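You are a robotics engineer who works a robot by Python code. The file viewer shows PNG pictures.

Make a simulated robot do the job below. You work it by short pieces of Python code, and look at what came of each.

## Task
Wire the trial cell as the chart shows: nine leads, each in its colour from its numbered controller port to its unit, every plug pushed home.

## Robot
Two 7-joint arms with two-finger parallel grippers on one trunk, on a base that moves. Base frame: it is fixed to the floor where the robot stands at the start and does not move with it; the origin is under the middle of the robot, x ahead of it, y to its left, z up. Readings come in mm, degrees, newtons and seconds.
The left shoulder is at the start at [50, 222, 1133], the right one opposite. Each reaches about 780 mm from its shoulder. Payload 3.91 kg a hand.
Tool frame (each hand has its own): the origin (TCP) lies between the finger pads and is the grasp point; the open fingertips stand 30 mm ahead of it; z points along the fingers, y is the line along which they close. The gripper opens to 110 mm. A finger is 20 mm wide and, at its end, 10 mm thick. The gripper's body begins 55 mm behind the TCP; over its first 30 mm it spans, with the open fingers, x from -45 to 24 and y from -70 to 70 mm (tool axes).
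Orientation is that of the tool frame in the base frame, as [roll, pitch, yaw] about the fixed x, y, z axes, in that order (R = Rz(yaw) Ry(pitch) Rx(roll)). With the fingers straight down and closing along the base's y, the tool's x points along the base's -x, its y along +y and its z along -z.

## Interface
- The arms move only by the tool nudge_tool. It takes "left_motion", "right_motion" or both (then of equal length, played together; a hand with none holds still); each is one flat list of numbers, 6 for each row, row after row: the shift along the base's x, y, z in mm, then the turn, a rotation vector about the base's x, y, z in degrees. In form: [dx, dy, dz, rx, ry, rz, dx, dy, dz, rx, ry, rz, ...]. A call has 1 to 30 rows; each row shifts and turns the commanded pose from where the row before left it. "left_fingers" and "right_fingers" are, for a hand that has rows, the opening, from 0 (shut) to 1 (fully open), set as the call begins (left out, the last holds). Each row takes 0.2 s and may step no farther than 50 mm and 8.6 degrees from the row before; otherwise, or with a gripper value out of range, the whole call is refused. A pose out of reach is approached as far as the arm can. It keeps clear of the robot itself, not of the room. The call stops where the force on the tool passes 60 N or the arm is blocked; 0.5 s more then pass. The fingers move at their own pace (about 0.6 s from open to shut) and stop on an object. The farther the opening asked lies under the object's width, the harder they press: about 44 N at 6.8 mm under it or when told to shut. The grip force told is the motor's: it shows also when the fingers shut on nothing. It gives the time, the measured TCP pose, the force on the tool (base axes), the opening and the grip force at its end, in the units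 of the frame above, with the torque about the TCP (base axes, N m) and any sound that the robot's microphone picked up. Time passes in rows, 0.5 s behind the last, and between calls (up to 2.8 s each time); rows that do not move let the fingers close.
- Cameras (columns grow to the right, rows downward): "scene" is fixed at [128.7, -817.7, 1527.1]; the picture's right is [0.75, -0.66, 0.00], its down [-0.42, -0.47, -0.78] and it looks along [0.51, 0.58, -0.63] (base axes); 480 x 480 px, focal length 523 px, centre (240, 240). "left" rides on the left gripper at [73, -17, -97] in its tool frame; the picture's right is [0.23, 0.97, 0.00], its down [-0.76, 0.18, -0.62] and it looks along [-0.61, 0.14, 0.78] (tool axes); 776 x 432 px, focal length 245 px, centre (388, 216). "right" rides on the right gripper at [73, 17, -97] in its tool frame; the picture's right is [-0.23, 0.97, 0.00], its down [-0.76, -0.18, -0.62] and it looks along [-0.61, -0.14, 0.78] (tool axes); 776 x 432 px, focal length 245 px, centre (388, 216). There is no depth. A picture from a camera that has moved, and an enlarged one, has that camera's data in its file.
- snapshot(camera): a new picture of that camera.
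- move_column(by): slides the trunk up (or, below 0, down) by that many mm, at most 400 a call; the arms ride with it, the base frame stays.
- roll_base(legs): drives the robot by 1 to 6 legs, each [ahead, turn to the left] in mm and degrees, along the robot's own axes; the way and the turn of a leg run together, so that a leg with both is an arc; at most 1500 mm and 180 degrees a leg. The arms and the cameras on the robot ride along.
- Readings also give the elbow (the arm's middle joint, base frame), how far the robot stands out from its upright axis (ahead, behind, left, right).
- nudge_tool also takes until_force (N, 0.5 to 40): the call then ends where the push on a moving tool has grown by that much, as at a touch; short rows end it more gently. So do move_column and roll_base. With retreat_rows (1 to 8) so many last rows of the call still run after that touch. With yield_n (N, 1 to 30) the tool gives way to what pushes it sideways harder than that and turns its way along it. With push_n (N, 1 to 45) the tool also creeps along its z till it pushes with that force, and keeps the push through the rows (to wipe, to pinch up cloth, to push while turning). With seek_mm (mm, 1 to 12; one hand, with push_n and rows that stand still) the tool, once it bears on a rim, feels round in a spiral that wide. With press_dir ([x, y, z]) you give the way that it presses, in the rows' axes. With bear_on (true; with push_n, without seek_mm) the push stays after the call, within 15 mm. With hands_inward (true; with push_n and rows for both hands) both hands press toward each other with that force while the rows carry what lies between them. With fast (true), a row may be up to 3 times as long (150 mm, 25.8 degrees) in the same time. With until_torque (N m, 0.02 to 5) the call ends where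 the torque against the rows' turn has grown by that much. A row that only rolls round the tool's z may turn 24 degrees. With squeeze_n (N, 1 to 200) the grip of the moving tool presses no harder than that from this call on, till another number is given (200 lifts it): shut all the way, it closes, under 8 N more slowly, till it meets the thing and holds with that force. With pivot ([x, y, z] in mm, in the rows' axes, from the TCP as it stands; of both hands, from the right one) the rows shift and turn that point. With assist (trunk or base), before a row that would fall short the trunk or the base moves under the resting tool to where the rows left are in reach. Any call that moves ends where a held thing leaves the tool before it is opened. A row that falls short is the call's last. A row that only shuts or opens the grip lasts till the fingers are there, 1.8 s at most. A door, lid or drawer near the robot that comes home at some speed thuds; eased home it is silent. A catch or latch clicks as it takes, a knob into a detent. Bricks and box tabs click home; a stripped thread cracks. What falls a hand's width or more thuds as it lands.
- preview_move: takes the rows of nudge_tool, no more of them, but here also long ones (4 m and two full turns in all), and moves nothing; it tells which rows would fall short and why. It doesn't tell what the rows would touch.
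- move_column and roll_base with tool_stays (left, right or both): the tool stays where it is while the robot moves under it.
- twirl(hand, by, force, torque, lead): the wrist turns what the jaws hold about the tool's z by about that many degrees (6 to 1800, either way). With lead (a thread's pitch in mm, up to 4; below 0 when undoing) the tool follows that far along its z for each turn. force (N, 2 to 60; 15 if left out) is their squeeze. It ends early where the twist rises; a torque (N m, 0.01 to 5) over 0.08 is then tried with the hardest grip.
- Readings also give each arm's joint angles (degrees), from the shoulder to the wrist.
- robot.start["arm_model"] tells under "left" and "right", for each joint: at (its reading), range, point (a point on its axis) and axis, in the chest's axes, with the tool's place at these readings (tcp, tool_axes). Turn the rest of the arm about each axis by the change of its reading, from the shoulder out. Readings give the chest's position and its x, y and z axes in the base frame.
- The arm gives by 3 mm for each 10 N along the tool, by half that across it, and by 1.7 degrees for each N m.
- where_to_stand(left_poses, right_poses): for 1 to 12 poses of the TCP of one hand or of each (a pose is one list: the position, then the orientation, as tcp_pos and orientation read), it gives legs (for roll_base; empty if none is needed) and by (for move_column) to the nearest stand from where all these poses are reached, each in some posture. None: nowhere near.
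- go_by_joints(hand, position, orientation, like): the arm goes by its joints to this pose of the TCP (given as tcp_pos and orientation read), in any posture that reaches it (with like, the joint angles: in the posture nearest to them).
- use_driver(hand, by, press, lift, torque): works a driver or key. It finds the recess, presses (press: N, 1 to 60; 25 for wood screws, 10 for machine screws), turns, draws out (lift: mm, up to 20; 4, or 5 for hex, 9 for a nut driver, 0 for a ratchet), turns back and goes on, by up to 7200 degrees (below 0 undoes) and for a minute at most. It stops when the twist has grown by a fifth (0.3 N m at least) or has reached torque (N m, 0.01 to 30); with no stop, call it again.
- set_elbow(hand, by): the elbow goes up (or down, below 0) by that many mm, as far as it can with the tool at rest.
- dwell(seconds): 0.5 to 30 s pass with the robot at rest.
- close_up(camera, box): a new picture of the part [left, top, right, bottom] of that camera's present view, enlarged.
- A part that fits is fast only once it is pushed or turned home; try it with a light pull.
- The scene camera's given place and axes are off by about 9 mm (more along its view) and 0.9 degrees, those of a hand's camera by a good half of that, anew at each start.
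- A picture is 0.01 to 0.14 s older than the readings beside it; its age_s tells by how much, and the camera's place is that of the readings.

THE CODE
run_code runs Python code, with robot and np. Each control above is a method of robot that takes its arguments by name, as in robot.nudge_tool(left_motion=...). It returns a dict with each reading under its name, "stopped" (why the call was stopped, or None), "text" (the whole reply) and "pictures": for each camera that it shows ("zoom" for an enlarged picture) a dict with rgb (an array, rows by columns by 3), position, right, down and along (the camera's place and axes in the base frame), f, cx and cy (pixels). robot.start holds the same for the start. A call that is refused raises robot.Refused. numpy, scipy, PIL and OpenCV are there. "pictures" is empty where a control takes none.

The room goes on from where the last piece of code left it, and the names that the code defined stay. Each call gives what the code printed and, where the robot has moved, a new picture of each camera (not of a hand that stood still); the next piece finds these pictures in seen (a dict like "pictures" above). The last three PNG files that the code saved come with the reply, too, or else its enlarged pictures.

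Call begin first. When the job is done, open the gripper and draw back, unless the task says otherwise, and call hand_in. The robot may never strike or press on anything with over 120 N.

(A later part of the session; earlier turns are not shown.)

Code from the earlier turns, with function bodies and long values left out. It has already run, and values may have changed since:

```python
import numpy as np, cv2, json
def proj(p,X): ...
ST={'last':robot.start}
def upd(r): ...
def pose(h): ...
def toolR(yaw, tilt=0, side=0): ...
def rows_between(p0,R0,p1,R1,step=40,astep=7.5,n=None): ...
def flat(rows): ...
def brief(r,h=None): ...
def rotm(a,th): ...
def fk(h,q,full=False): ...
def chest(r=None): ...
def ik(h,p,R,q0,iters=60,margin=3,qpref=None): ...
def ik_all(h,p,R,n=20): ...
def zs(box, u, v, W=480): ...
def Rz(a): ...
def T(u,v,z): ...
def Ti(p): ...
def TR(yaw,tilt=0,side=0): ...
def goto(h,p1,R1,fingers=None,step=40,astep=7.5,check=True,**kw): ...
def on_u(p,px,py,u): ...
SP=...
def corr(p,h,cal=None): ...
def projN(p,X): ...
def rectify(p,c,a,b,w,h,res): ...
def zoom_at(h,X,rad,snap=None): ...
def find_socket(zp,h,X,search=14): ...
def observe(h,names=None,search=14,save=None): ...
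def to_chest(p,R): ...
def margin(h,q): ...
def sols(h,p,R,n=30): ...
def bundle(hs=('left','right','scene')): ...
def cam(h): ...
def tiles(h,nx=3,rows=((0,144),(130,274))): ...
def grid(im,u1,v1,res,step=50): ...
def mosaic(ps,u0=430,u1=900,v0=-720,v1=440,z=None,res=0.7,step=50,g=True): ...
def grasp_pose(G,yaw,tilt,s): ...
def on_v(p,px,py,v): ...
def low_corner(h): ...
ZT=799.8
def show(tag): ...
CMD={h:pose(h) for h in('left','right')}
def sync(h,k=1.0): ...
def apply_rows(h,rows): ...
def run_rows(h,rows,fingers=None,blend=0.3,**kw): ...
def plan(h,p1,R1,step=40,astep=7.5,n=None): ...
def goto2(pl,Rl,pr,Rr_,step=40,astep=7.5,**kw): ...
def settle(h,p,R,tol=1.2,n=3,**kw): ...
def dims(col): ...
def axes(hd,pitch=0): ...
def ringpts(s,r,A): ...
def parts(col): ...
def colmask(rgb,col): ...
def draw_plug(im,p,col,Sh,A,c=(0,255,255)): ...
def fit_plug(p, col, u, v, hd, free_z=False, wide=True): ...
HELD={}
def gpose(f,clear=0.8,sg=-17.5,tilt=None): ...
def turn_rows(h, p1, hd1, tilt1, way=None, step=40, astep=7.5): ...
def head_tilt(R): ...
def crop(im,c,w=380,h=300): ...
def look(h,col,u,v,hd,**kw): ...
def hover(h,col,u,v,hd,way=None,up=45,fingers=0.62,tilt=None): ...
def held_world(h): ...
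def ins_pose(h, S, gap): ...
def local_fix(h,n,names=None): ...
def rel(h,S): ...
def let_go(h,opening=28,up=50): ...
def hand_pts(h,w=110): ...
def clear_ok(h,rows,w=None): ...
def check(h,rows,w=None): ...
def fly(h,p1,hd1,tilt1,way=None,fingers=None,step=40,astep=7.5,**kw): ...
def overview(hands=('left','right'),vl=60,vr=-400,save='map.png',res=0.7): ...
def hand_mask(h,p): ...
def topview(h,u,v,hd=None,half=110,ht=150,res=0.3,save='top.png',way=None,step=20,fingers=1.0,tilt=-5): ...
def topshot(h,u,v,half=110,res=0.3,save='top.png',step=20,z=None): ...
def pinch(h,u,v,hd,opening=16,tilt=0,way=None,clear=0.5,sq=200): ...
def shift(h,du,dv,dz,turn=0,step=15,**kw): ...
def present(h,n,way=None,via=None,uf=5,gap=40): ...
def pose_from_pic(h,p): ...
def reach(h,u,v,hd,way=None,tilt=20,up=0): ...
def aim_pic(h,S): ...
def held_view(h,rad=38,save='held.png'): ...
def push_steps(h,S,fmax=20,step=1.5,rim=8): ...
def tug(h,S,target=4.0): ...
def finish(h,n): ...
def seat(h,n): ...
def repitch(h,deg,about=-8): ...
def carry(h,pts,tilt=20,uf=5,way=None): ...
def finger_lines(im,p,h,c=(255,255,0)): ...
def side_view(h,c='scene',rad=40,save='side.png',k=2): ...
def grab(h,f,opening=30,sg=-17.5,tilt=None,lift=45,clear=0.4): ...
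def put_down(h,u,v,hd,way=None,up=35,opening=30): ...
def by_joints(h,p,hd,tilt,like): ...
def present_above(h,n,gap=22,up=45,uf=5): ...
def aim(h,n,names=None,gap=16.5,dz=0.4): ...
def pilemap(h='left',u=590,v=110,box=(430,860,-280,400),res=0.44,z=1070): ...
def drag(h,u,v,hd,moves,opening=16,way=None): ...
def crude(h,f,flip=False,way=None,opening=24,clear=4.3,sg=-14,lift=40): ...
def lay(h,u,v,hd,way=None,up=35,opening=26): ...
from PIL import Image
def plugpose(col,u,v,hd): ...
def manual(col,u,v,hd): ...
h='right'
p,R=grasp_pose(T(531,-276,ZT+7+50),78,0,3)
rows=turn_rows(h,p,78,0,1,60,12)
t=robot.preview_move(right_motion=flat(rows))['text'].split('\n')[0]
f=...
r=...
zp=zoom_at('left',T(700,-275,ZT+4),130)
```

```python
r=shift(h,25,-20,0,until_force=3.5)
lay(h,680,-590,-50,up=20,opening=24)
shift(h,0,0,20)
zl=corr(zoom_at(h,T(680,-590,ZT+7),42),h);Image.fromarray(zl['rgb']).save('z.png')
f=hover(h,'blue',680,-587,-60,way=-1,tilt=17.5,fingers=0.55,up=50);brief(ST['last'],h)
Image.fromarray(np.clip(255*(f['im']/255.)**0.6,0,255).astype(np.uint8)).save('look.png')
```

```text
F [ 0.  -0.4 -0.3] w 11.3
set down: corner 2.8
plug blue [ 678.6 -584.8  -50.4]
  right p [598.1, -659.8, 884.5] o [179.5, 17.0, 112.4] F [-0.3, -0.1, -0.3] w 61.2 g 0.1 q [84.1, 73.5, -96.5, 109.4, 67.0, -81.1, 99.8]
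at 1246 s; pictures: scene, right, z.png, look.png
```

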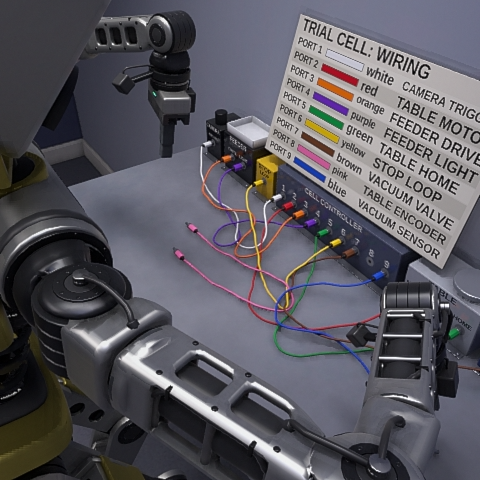

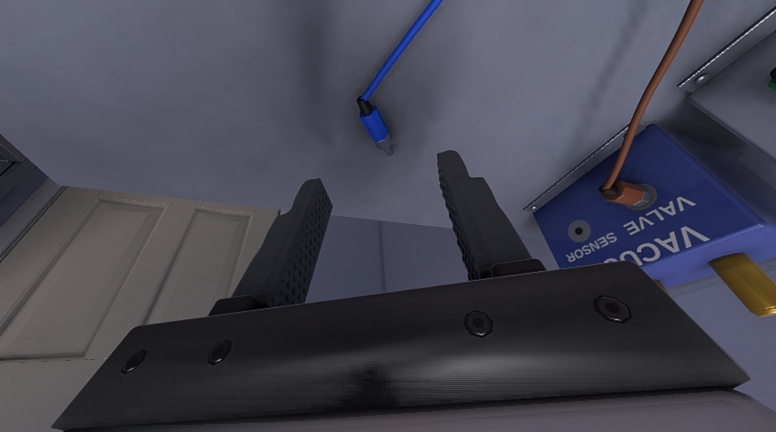

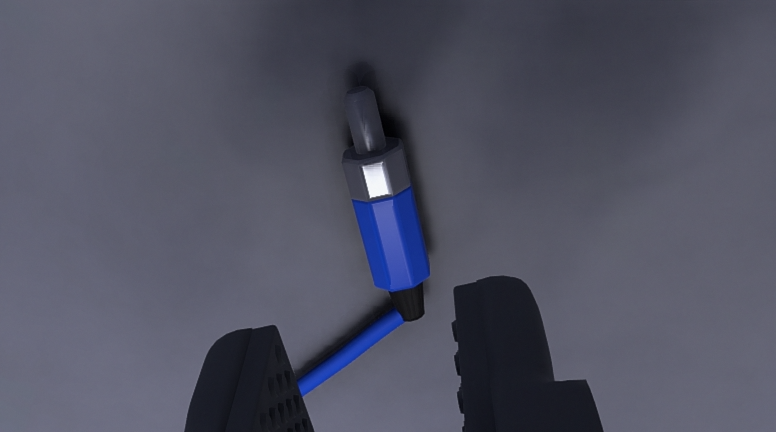

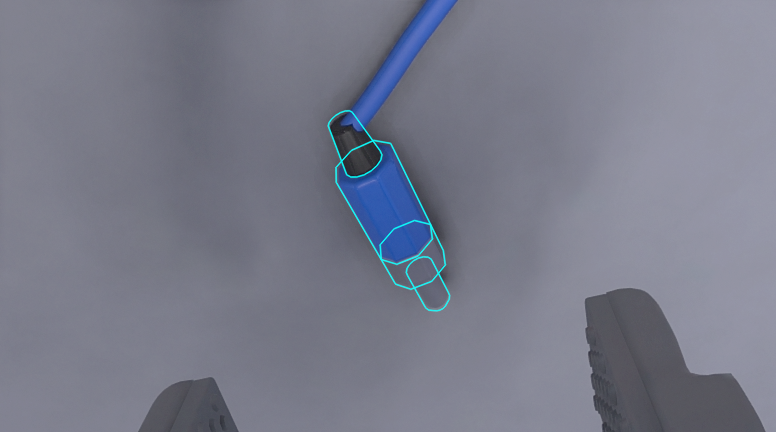

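```python
r=grab(h,f,opening=26,lift=40)
if r:
    held_view(h)
    if carry(h,[(740,-605,42,-28),(790,-620,42,-8)],tilt=18,uf=4) and present(h,'sensor',uf=4):
        aim(h,'sensor')
```

```text
err above [1.1 0.5 0.1]
STOP stopped in row 8 (right hand): the force on the tool changed by as much as was asked; the commanded pose now lies on the row's line, as far along as the tool got
corner above table 1.0 err [-0.8 -1.3  0.6] Fz -0.1
width 11.0 grip 40.1 F [0.2, 0.3, 0.1] Sh in tool [-16.4   0.   32.7]
lifted: width 11.0 F [-0.1, -0.4, 0.0]
(740, -605, 42, -28) F [ 0.4 -0.2  0.1] w 11.0 q7 57.2
(790, -620, 42, -8) F [ 0.1  0.2 -1.1] w 11.0 q7 24.7
F [0.2 0.4 0. ] w 11.0 q [81.9, 59.1, -93.6, 68.6, 86.5, -61.1, 10.9]
right {'enc': ([1.1, 0.3], np.float64(7.1))}
local fix [-0.1  0.9  0.4]
rel [-16.   -0.   -0.3]
at 1264 s; pictures: scene, right, held.png, aim.png
```

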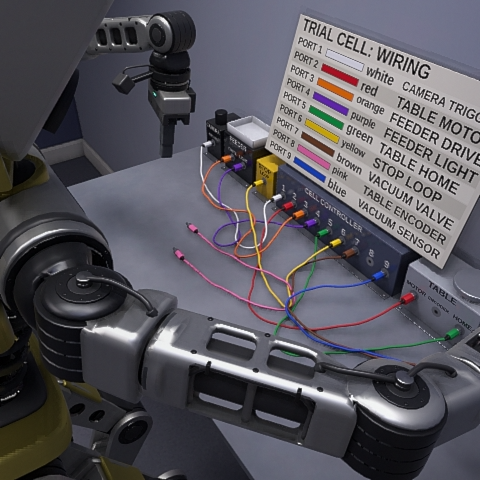

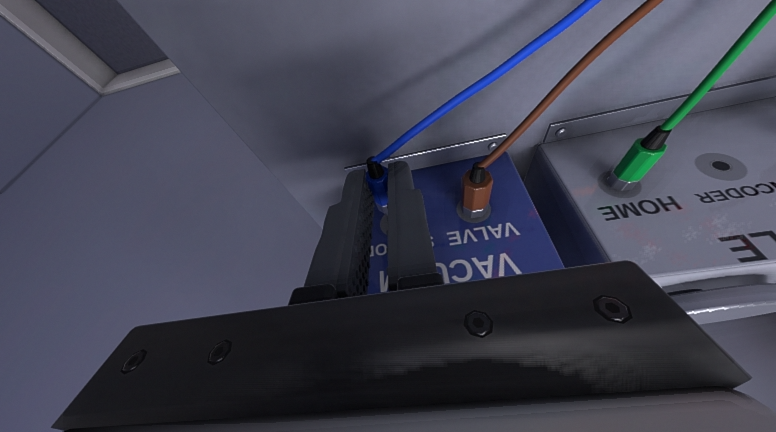

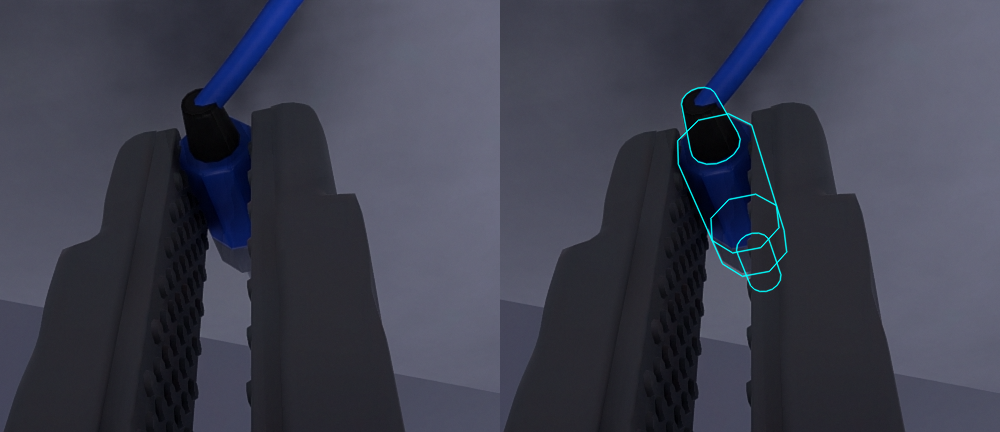

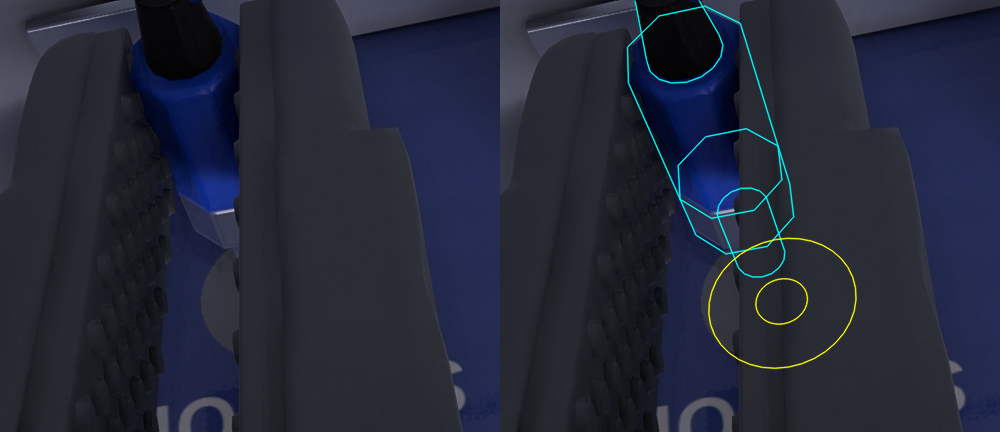

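```python
shift(h,0,-0.4,-0.2,blend=0)
ok=seat(h,'sensor');print(ok)
```

```text
0 [-14.8  -0.5  -0.9] F [-0.4  0.2 -0.3] tilt 17.9
  1 [-13.2  -0.9  -0.6] F [ 0.   0.5 -0.2] tilt 17.9
  2 [-13.7  -0.8  -0.8] F [ 0.2  0.  -0.5] tilt 17.9
  3 [-10.7  -1.8  -1. ] F [ 0.   0.2 -0. ] tilt 17.9
  4 [-10.4  -1.1  -1.8] F [-3.1  0.7  0.7] tilt 17.5
  5 [-10.4  -1.1  -1.8] F [-6.4  0.7  1.2] tilt 17.1
  6 [-10.3  -1.2  -1.9] F [-8.8  1.4  1.2] tilt 17.0
on the rim
STOP stopped in row 5 (right hand): it sank and bears again, or is held from two sides; the commanded pose is now the measured one
after seek [-4.8 -1.2  0.1] (np.float64(-0.03715248609154287), np.float64(16.60114589525653))
  0 [-4.7 -1.2  0.3] F [-6.4  0.3  2. ] tilt 16.3
  1 [-4.8 -1.3  0.3] F [-7.2 -0.3  2. ] tilt 16.2
  2 [-3.7  0.5  0.7] F [-10.5   1.    1.7] tilt 15.9
  3 [-1.3  1.5  1. ] F [-10.2   1.5   1.6] tilt 16.0
  >> ['heard: snap']
  4 [-0.4  1.5 -0.5] F [-9.1  1.3  1.8] tilt 16.0
  tug [-0.4  1.5 -0.5] [-0.4  1.5 -0.7] F [ 4.3  0.9 -1.4] True
{'motor': 'red', 'light': 'purple', 'p4': 'purple', 'p2': 'red', 'cam': 'white', 'p1': 'white', 'drive': 'orange', 'p3': 'orange', 'p5': 'green', 'home': 'green', 'stop': 'yellow', 'p6': 'yellow', 'p7': 'brown', 'p9': 'blue', 'valve': 'brown', 'sensor': 'blue'}
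True
at 1283 s; pictures: scene, right, aim.png, seat.png
```

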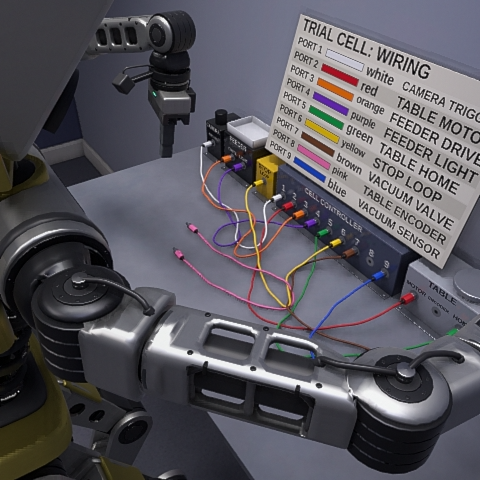

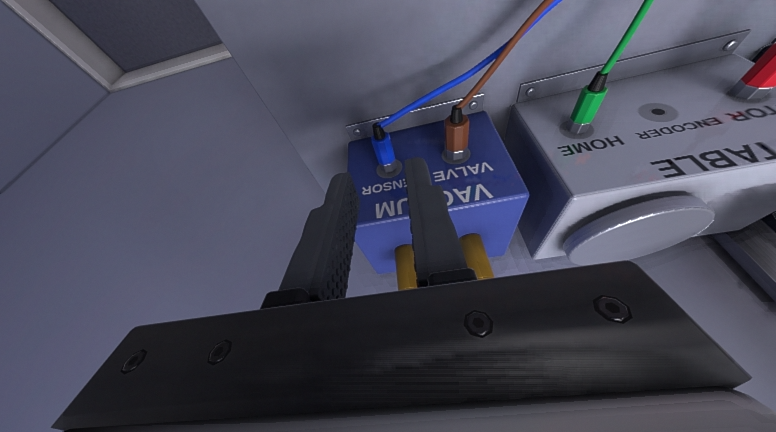

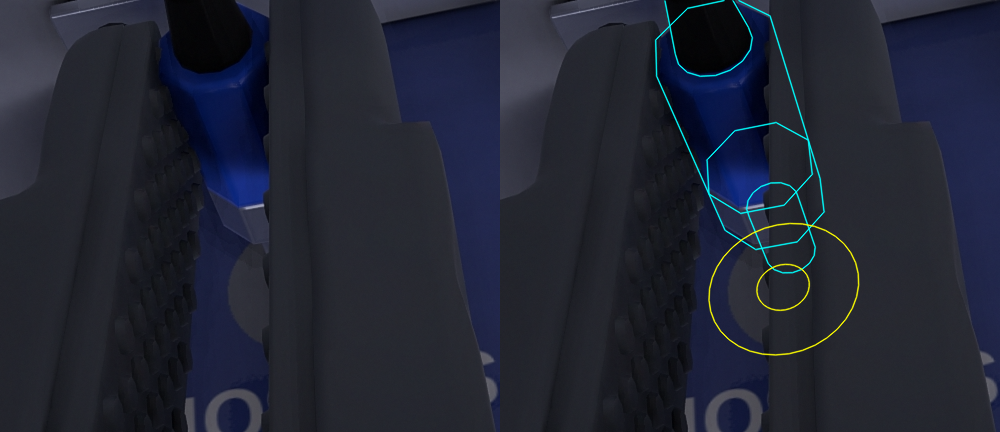

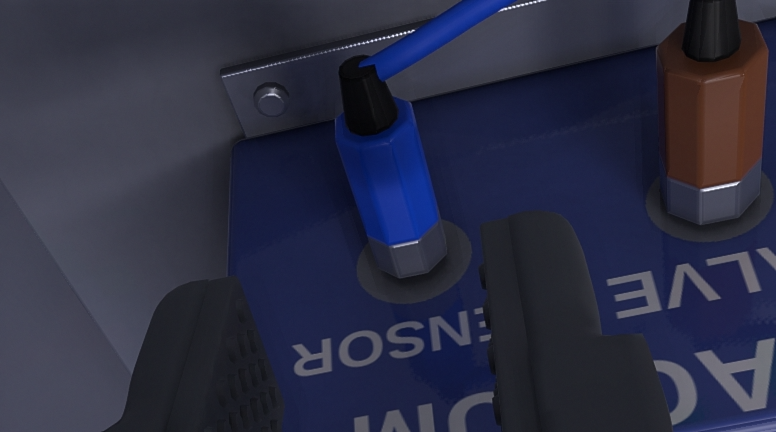

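```python
shift(h,-60,0,30)
fly('right',T(610,-480,1070),13,-8,fingers=0)
fly('left',T(610,-30,1070),-13,-8,fingers=0)
ps=tiles('left')+tiles('right');Image.fromarray(mosaic(ps,450,890,-650,130,res=0.55)).save('map.png')
zp=zoom_at('left',T(700,-245,ZT+4),110);Image.fromarray(zp['rgb']).save('z.png')
```

```text
at 1287 s; pictures: scene, right, left, map.png, z.png
```

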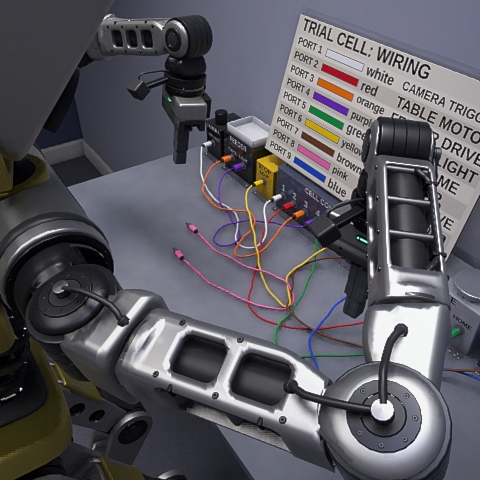

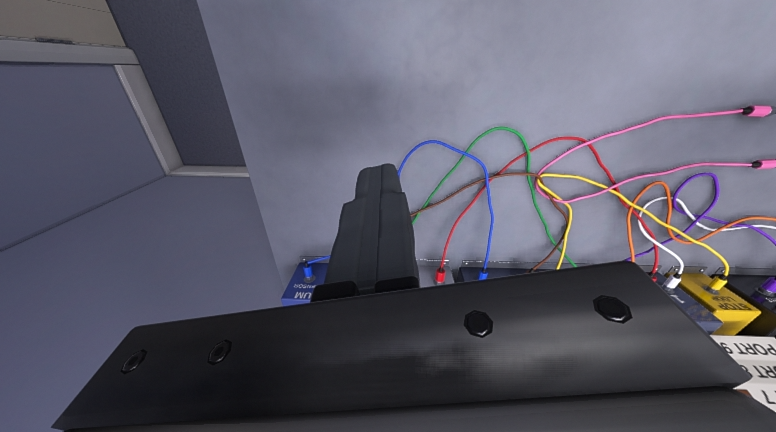

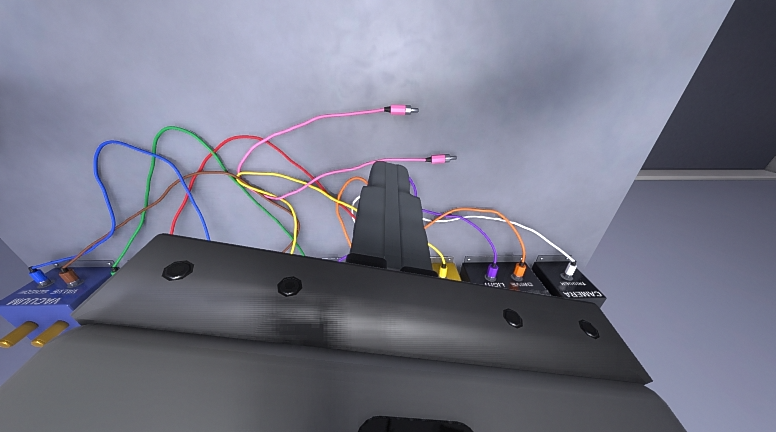

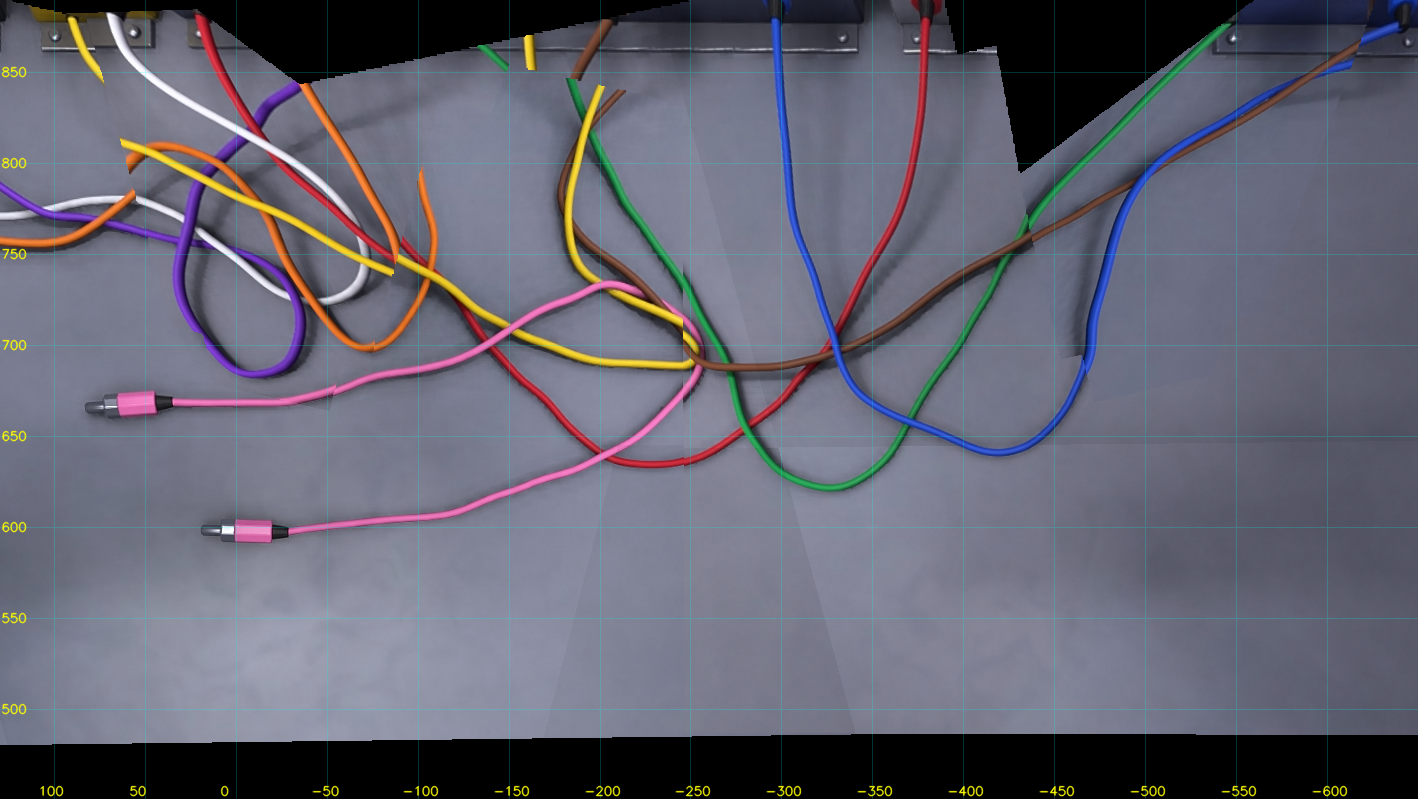

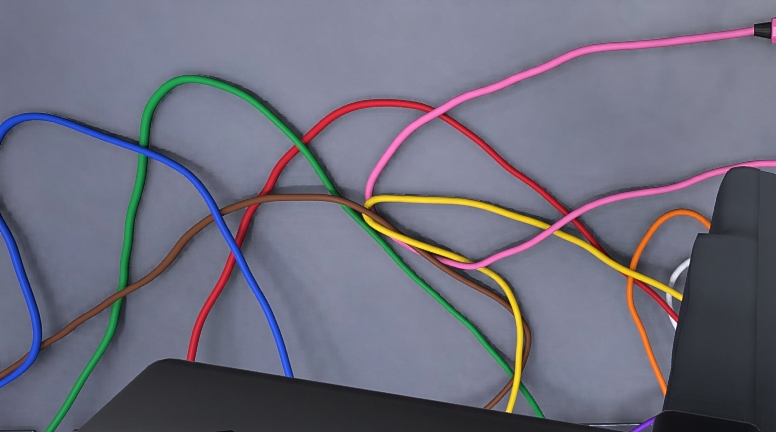

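```python
fly('left',T(600,230,1050),0,10,fingers=0.55)
for (u,v,hd) in [(598,-10,90),(580,-60,90),(565,-100,100),(565,-100,70),(600,-80,90)]:
    reach('right',u,v,hd,way=1,tilt=17.5)
reach('left',668,54,92,way=1,tilt=17.5)
reach('left',598,-10,90,way=1,tilt=17.5)
HELD['left']=dict(col='pink',Sh=np.array([-16.4,0,32.7]),A=None)
a=np.radians(17.5);ax=np.array([-np.cos(a),0,np.sin(a)]);y=np.array([0,1.,0]);HELD['left']['A']=np.c_[ax,y,np.cross(ax,y)]
for n in ['p7','p8']:
    p,R,tl=ins_pose('left',SP[n],-5);rows=turn_rows('left',p,0,tl,None,60,12)
    print(n,robot.preview_move(left_motion=flat(rows))['text'].split('\n')[0],sols('left',p,R,12)[:2])
HELD.pop('left')
```

```text
right (598, -10, 90) every row is in reach clear -201.0
    [  82.5   -6.1 -105.3   86.    82.   -57.7    4.4] [ 597.  -353.9 1089.7] 17
    [  28.8  -18.8  -49.7   86.  -158.3  102.8  150.4] [ 451.  -294.3  896.6] 4
right (580, -60, 90) every row is in reach clear -210.9
    [ 72.2   5.3 -95.7  99.6  69.5 -68.6   6.1] [ 589.5 -412.6 1040.3] 28
    [  77.9    4.5 -101.1   99.6   73.4  -63.     8.1] [ 596.9 -408.7 1066.6] 28
right (565, -100, 100) every row is in reach clear -214.3
right (565, -100, 70) every row is in reach clear -220.2
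    [ 105.3   -2.5 -127.1  112.3 -106.8   37.4 -127.7] [ 595.5 -375.8 1199.7] 20
    [ 123.4  -20.  -141.3  112.3   74.1  -12.5   69.3] [ 544.9 -291.2 1271.6] 3
right (600, -80, 90) every row is in reach clear -198.7
    [ 117.   -16.  -141.2   99.4  -49.9   16.3  167.7] [ 565.3 -310.9 1247.7] 4
    [ 118.7  -18.  -143.    99.4  -40.9   14.4  160.6] [ 559.1 -301.4 1253.2] 4
left (668, 54, 92) every row is in reach clear -133.9
    [  82.8   43.2 -104.   105.7 -107.3   89.6  -22.2] [ 535.6  229.3 1099.6] 25
    [  97.8   38.2 -123.5  105.7  -98.3   77.1  -19.3] [ 551.2  210.5 1155.1] 23
left (598, -10, 90) every row is in reach clear -201.7
    [  61.    37.3  -82.5  118.3 -118.5  108.7  -11.4] [ 526.4  204.4 1014.8] 6
    [ 113.2   16.5 -142.5  118.3  -88.1   57.9    0.3] [ 579.2  112.3 1232.5] 5
p7 every row is in reach [(array([  79.6,  -11.8,  -86.8,   34.9, -113.5,   73. , -130.3]), array([ 589.8,  -41.1, 1082.4]), np.float64(11.17575080352671)), (array([  84.6,  -12.2, -101.6,   34.8,  -98.2,   68.2, -129. ]), array([ 592.1,  -42.8, 1102. ]), np.float64(10.753734364080874))]
p8 left hand would fall short: row 10 (row 10: joint 2 at its end (1 is at the shoulder); short by 6.0 mm and 0.0 degrees; the last pose is in reach with the trunk moved by -50.0 mm; with assist the robot looks for a place from which the rows are in reach) []
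at 1289 s; pictures: scene, left
```

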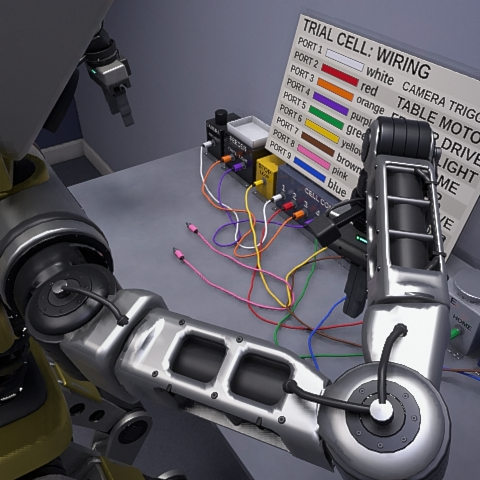

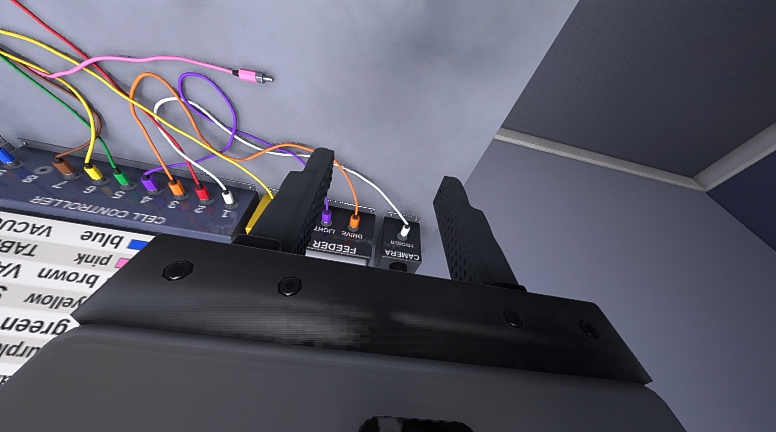

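```python
h='right'
fly(h,T(600,-200,1000),60,10,way=1,fingers=0.55)
f=hover(h,'pink',598,-10,90,tilt=17.5,fingers=0.55,up=50);brief(ST['last'],h)
```

```text
plug pink [595.9 -11.3  87.7]
  right p [595.0, -90.9, 882.6] o [180.0, 17.3, -97.1] F [-0.2, 0.0, 0.1] w 60.3 g 0.0 q [81.0, -4.5, -93.9, 88.0, 80.2, -69.4, 3.1]
at 1293 s; pictures: scene, right, look.png
```

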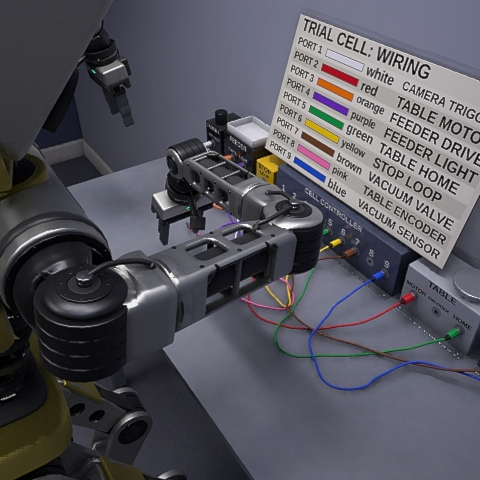

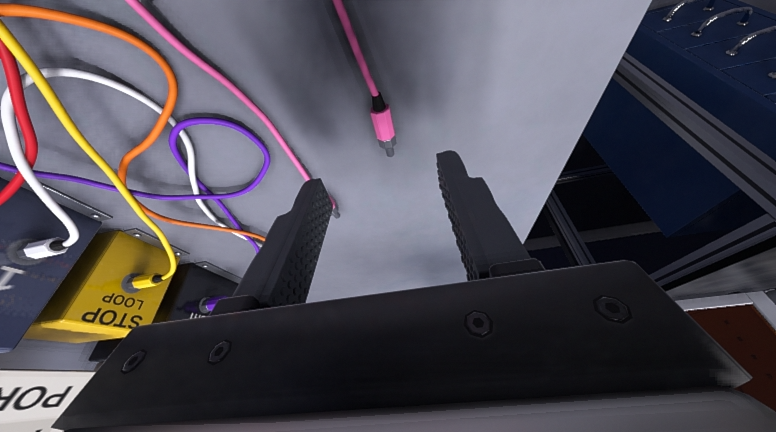

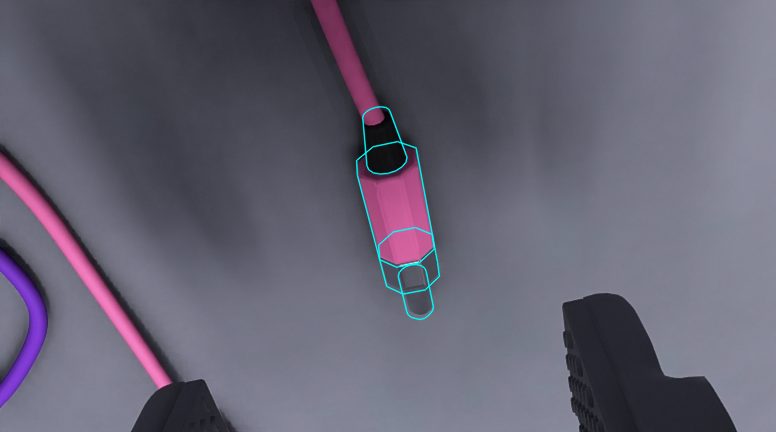

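```python
r=grab(h,f,opening=26,lift=45)
if r:
    held_view(h)
    ok=carry(h,[(615,-60,110,78),(670,-150,180,52),(725,-270,185,20),(755,-365,130,0)],tilt=18,uf=4,way=None)
```

```text
err above [-3.1 -1.7 -0. ]
STOP stopped in row 7 (right hand): the force on the tool changed by as much as was asked; the commanded pose now lies on the row's line, as far along as the tool got
corner above table -0.5 err [-0.3  0.  -0.9] Fz 0.0
width 10.7 grip 39.2 F [0.3, -0.2, 0.0] Sh in tool [-16.6   0.   32. ]
lifted: width 10.7 F [0.5, 0.3, -0.6]
(615, -60, 110, 78) F [0.6 0.1 0.2] w 10.7 q7 16.0
(670, -150, 180, 52) F [0.7 0.4 0.5] w 10.7 q7 33.4
(725, -270, 185, 20) F [ 0.9 -0.7 -0.7] w 10.7 q7 51.1
(755, -365, 130, 0) F [-0.  -0.5 -1. ] w 10.7 q7 58.6
at 1323 s; pictures: scene, right, held.png
```

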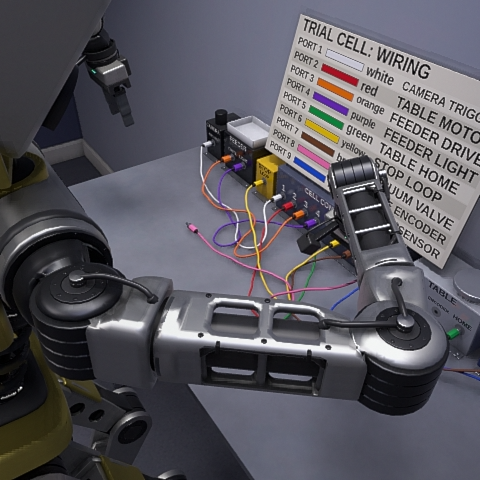

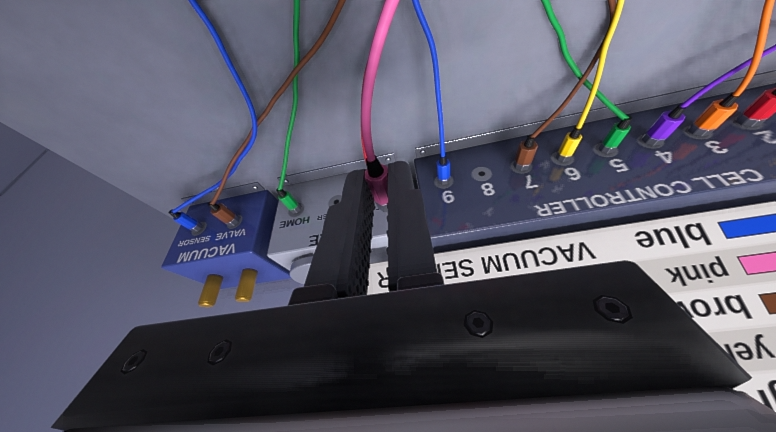

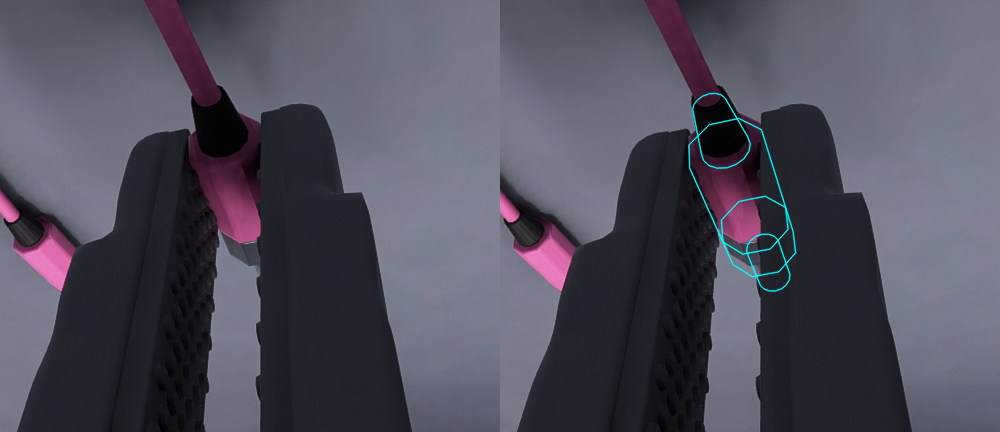

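```python
if present_above(h,'enc',gap=26,up=35,uf=4):
    aim(h,'enc')
```

```text
F [ 0.7 -0.2 -0.1] w 10.7 q [79.9, 43.9, -90.2, 80.7, 72.3, -68.1, 40.5]
right {}
rel [-16.4   0.8   1.2]
at 1330 s; pictures: scene, right, aim.png
```

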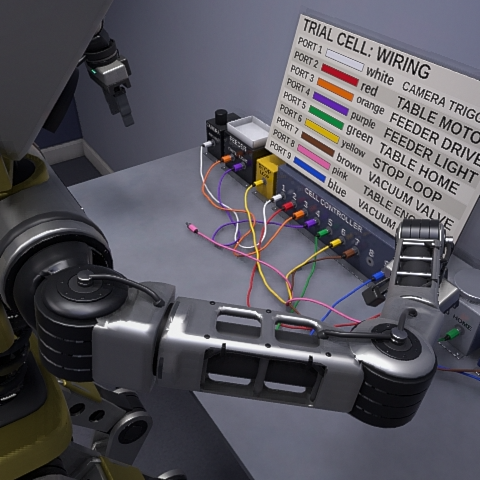

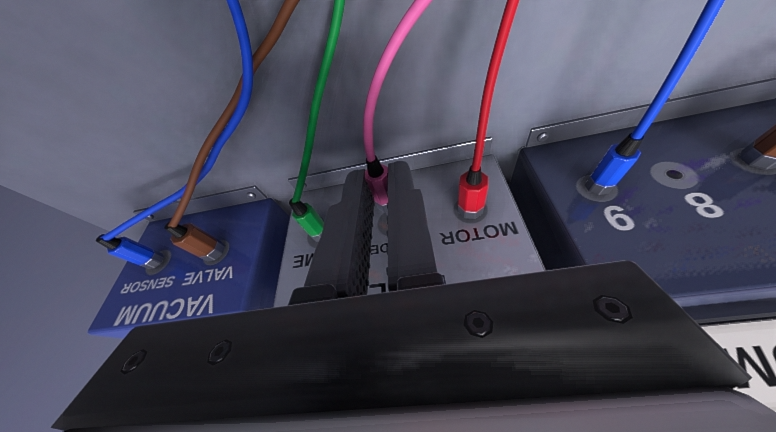

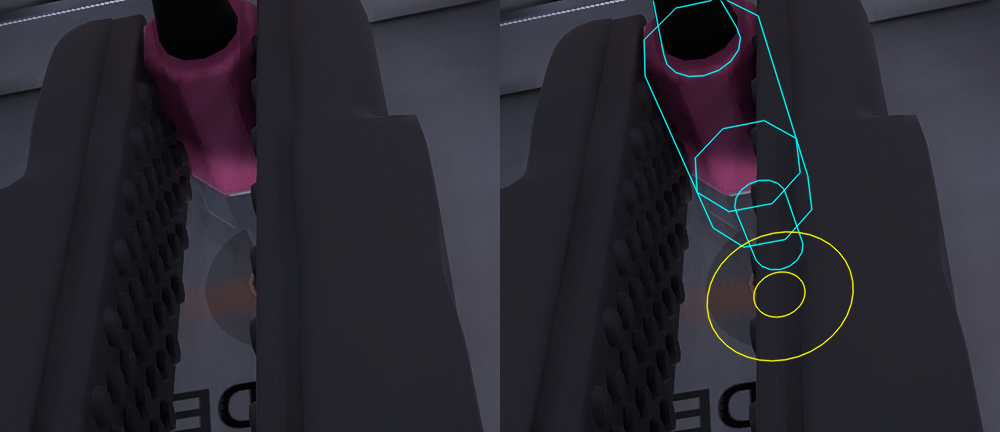

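```python
shift(h,0,-1.3,0.9,blend=0)
ok=seat(h,'enc');print(ok)
```

```text
0 [-15.3   0.    2. ] F [-0.4  0.3  0.1] tilt 17.8
  1 [-14.6  -1.2   1.9] F [-0.1 -0.  -0.2] tilt 17.7
  2 [-12.9   0.5   0.6] F [-0.2 -0.1 -0.2] tilt 17.7
  3 [-11.2  -0.8   0.7] F [ 0.4 -0.5 -0.4] tilt 17.7
  4 [-9.6  0.4  0.6] F [ 0.1 -0.3 -0.2] tilt 17.7
  5 [-7.6  0.   0.1] F [-0.2 -0.  -0.3] tilt 17.8
  6 [-7.9 -0.8  0.5] F [-1.1  0.2 -0.1] tilt 17.7
  7 [-5.3 -0.7  0.7] F [-2.8  0.7  0.1] tilt 17.6
  8 [-2.7 -0.4  0.7] F [-4.  -0.7  1.6] tilt 17.6
  9 [-2.1 -0.4  0.8] F [-5.4  0.3  1.5] tilt 17.7
  10 [-2.6 -0.9  1.2] F [-7.2 -0.4  1.9] tilt 17.6
  11 [-2.1 -0.9  1.4] F [-8.1 -0.4  1.3] tilt 17.5
  12 [-0.8 -0.2  2.1] F [-10.2  -0.    1.3] tilt 17.2
  13 [-0.5 -0.3  2.2] F [-11.5  -0.    1.8] tilt 17.1
  >> ['heard: snap']
  14 [ 3.  -0.7  1.5] F [-9.2 -0.2  1.2] tilt 17.2
  tug [ 3.  -0.7  1.5] [ 3.  -0.7  1.5] F [ 5.7 -1.3 -0.9] True
{'motor': 'red', 'light': 'purple', 'p4': 'purple', 'p2': 'red', 'cam': 'white', 'p1': 'white', 'drive': 'orange', 'p3': 'orange', 'p5': 'green', 'home': 'green', 'stop': 'yellow', 'p6': 'yellow', 'p7': 'brown', 'p9': 'blue', 'valve': 'brown', 'sensor': 'blue', 'enc': 'pink'}
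True
at 1348 s; pictures: scene, right, seat.png
```

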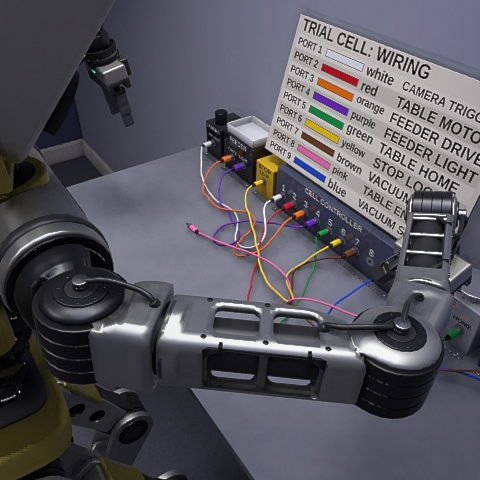

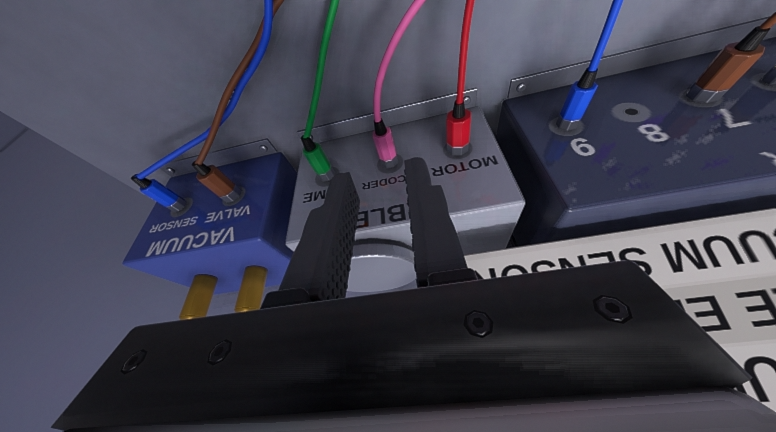

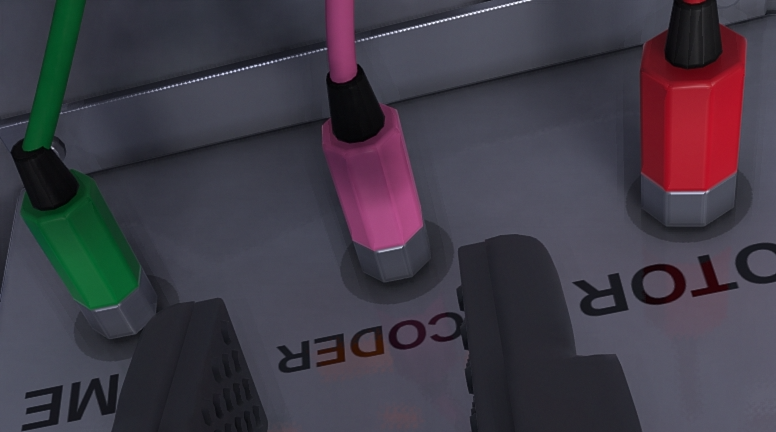

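```python
shift(h,-60,0,30)
fly(h,T(620,-330,1060),13,-8,fingers=0.0)
ps=tiles('right');Image.fromarray(mosaic(ps,520,890,-520,130,res=0.5)).save('map.png')
fly(h,T(600,-200,1000),60,10,way=1,fingers=0.55)
reach('right',668,54,92,way=1,tilt=17.5)
reach('right',668,54,92,way=1,tilt=17.5,up=50)
```

```text
right (668, 54, 92) every row is in reach clear -133.9
right (668, 54, 92) every row is in reach clear -134.4
at 1353 s; pictures: scene, right, map.png
```

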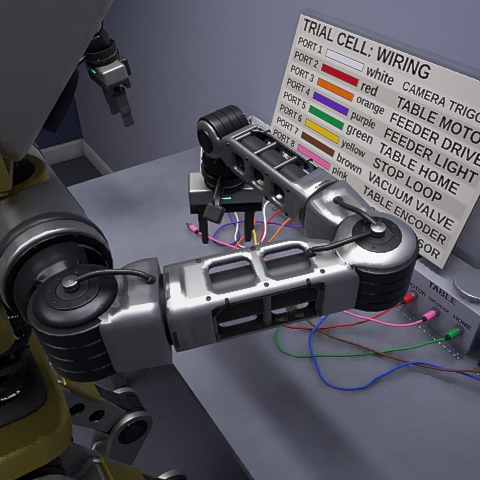

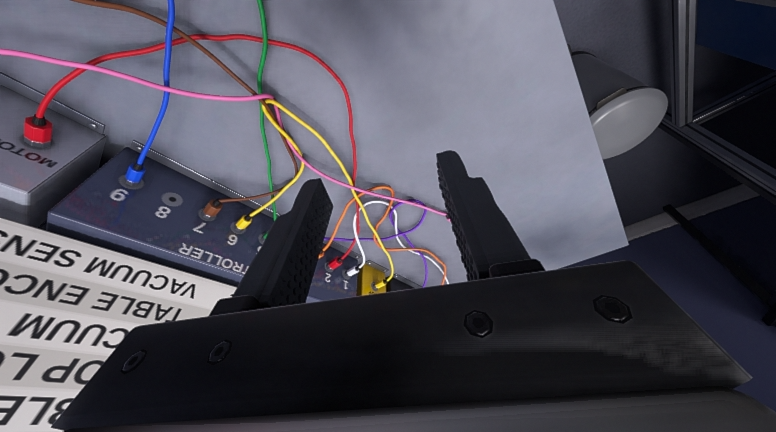

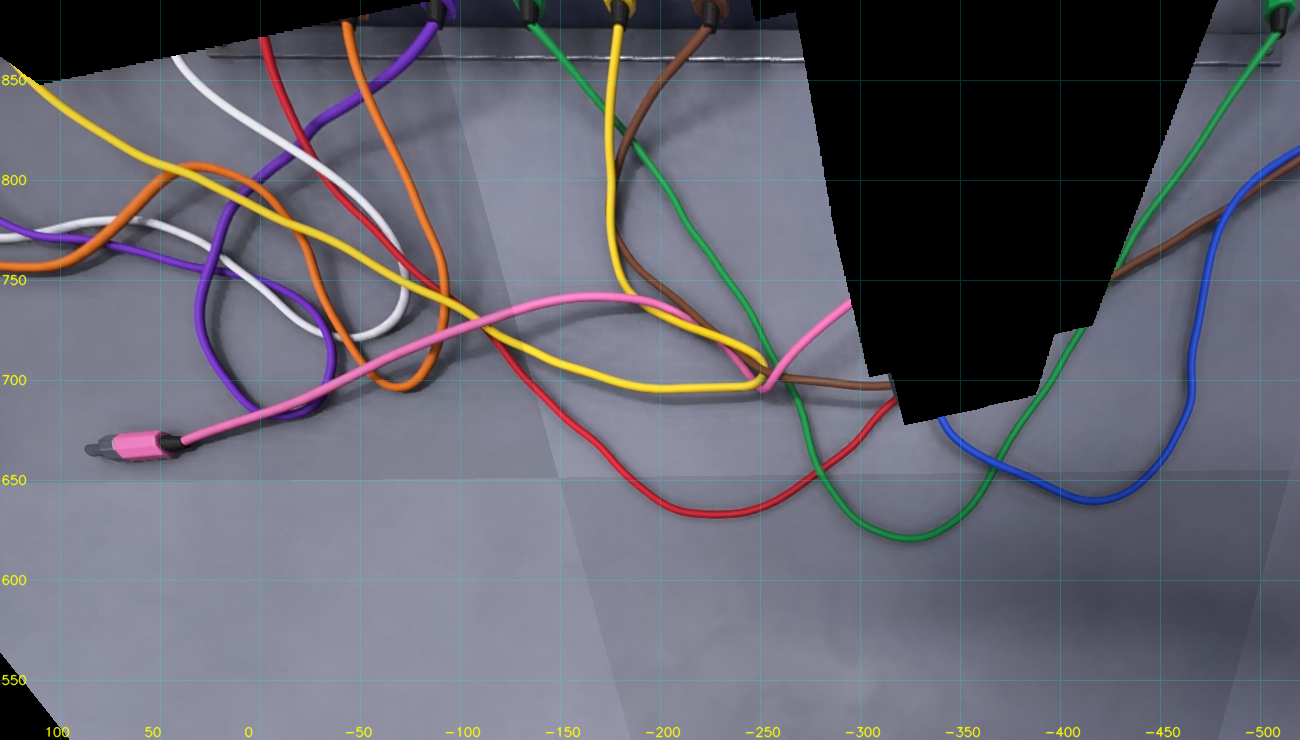

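```python
fly('left',T(580,340,1060),0,10,fingers=0.55)
f=hover(h,'pink',668,54,92,tilt=17.5,fingers=0.55,up=50);brief(ST['last'],h)
print(Ti(pose(h)[0]-CMD[h][0]))
```

```text
plug pink [668.5  50.7  93.9]
  right p [664.6, -36.3, 880.7] o [179.8, 17.1, -95.2] F [-0.7, 0.7, 0.4] w 60.3 g 0.0 q [79.3, -20.7, -90.1, 53.9, 85.2, -70.8, -18.4]
[-3.   0.3 -1.3]
at 1356 s; pictures: scene, right, left, look.png
```

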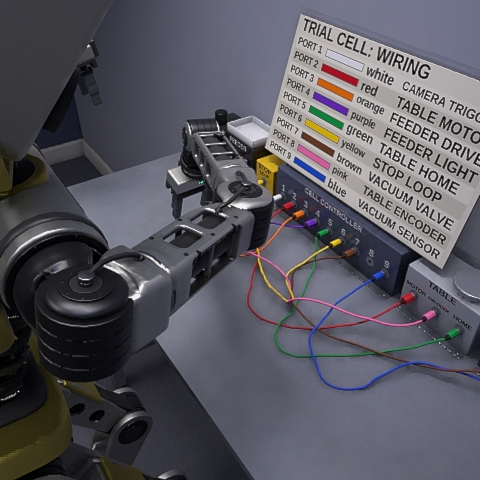

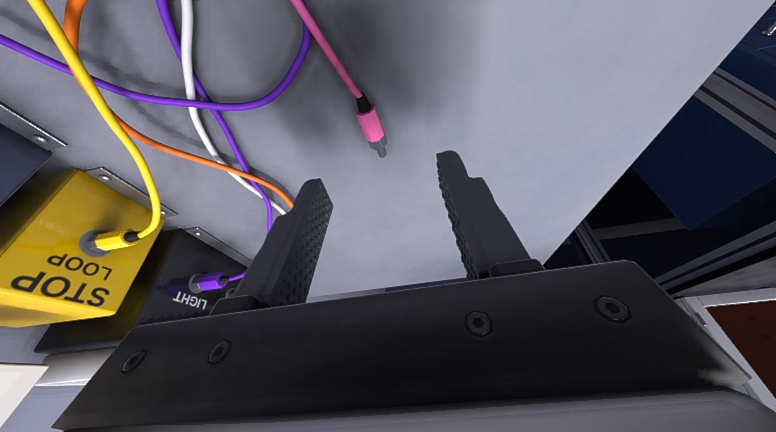

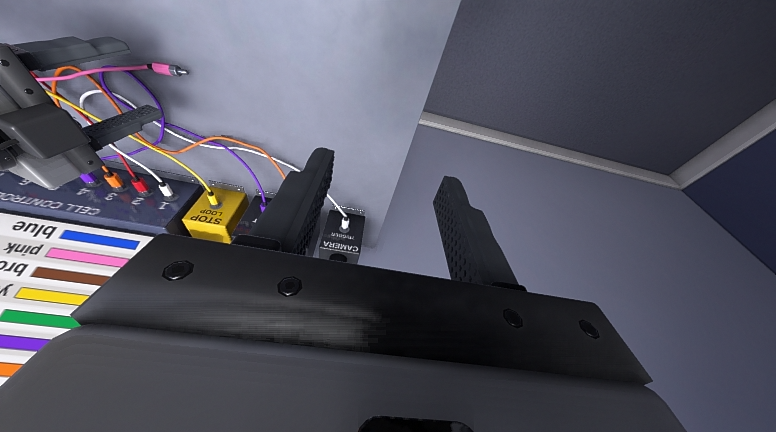

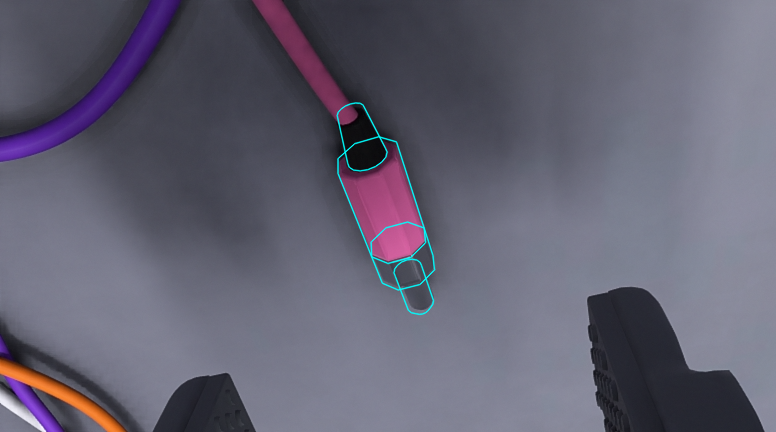

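```python
r=grab(h,f,opening=26,lift=40)
brief(ST['last'],h)
if r: held_view(h)
```

```text
err above [2.7 0.4 0.3]
STOP stopped in row 5 (right hand): the force on the tool changed by as much as was asked; the commanded pose now lies on the row's line, as far along as the tool got
corner above table 0.1 err [ 0.7 -0.  -0.3] Fz 0.2
width 10.8 grip 44.6 F [-0.1, -0.6, 0.9] Sh in tool [-16.9   0.   32.2]
lifted: width 10.8 F [0.3, -0.7, 0.3]
  right p [670.7, -41.5, 871.6] o [-179.9, 17.7, -93.3] F [0.3, -0.7, 0.3] w 10.8 g 43.8 q [77.9, -20.0, -90.5, 53.1, 85.1, -69.6, -21.8]
at 1364 s; pictures: scene, right, held.png
```

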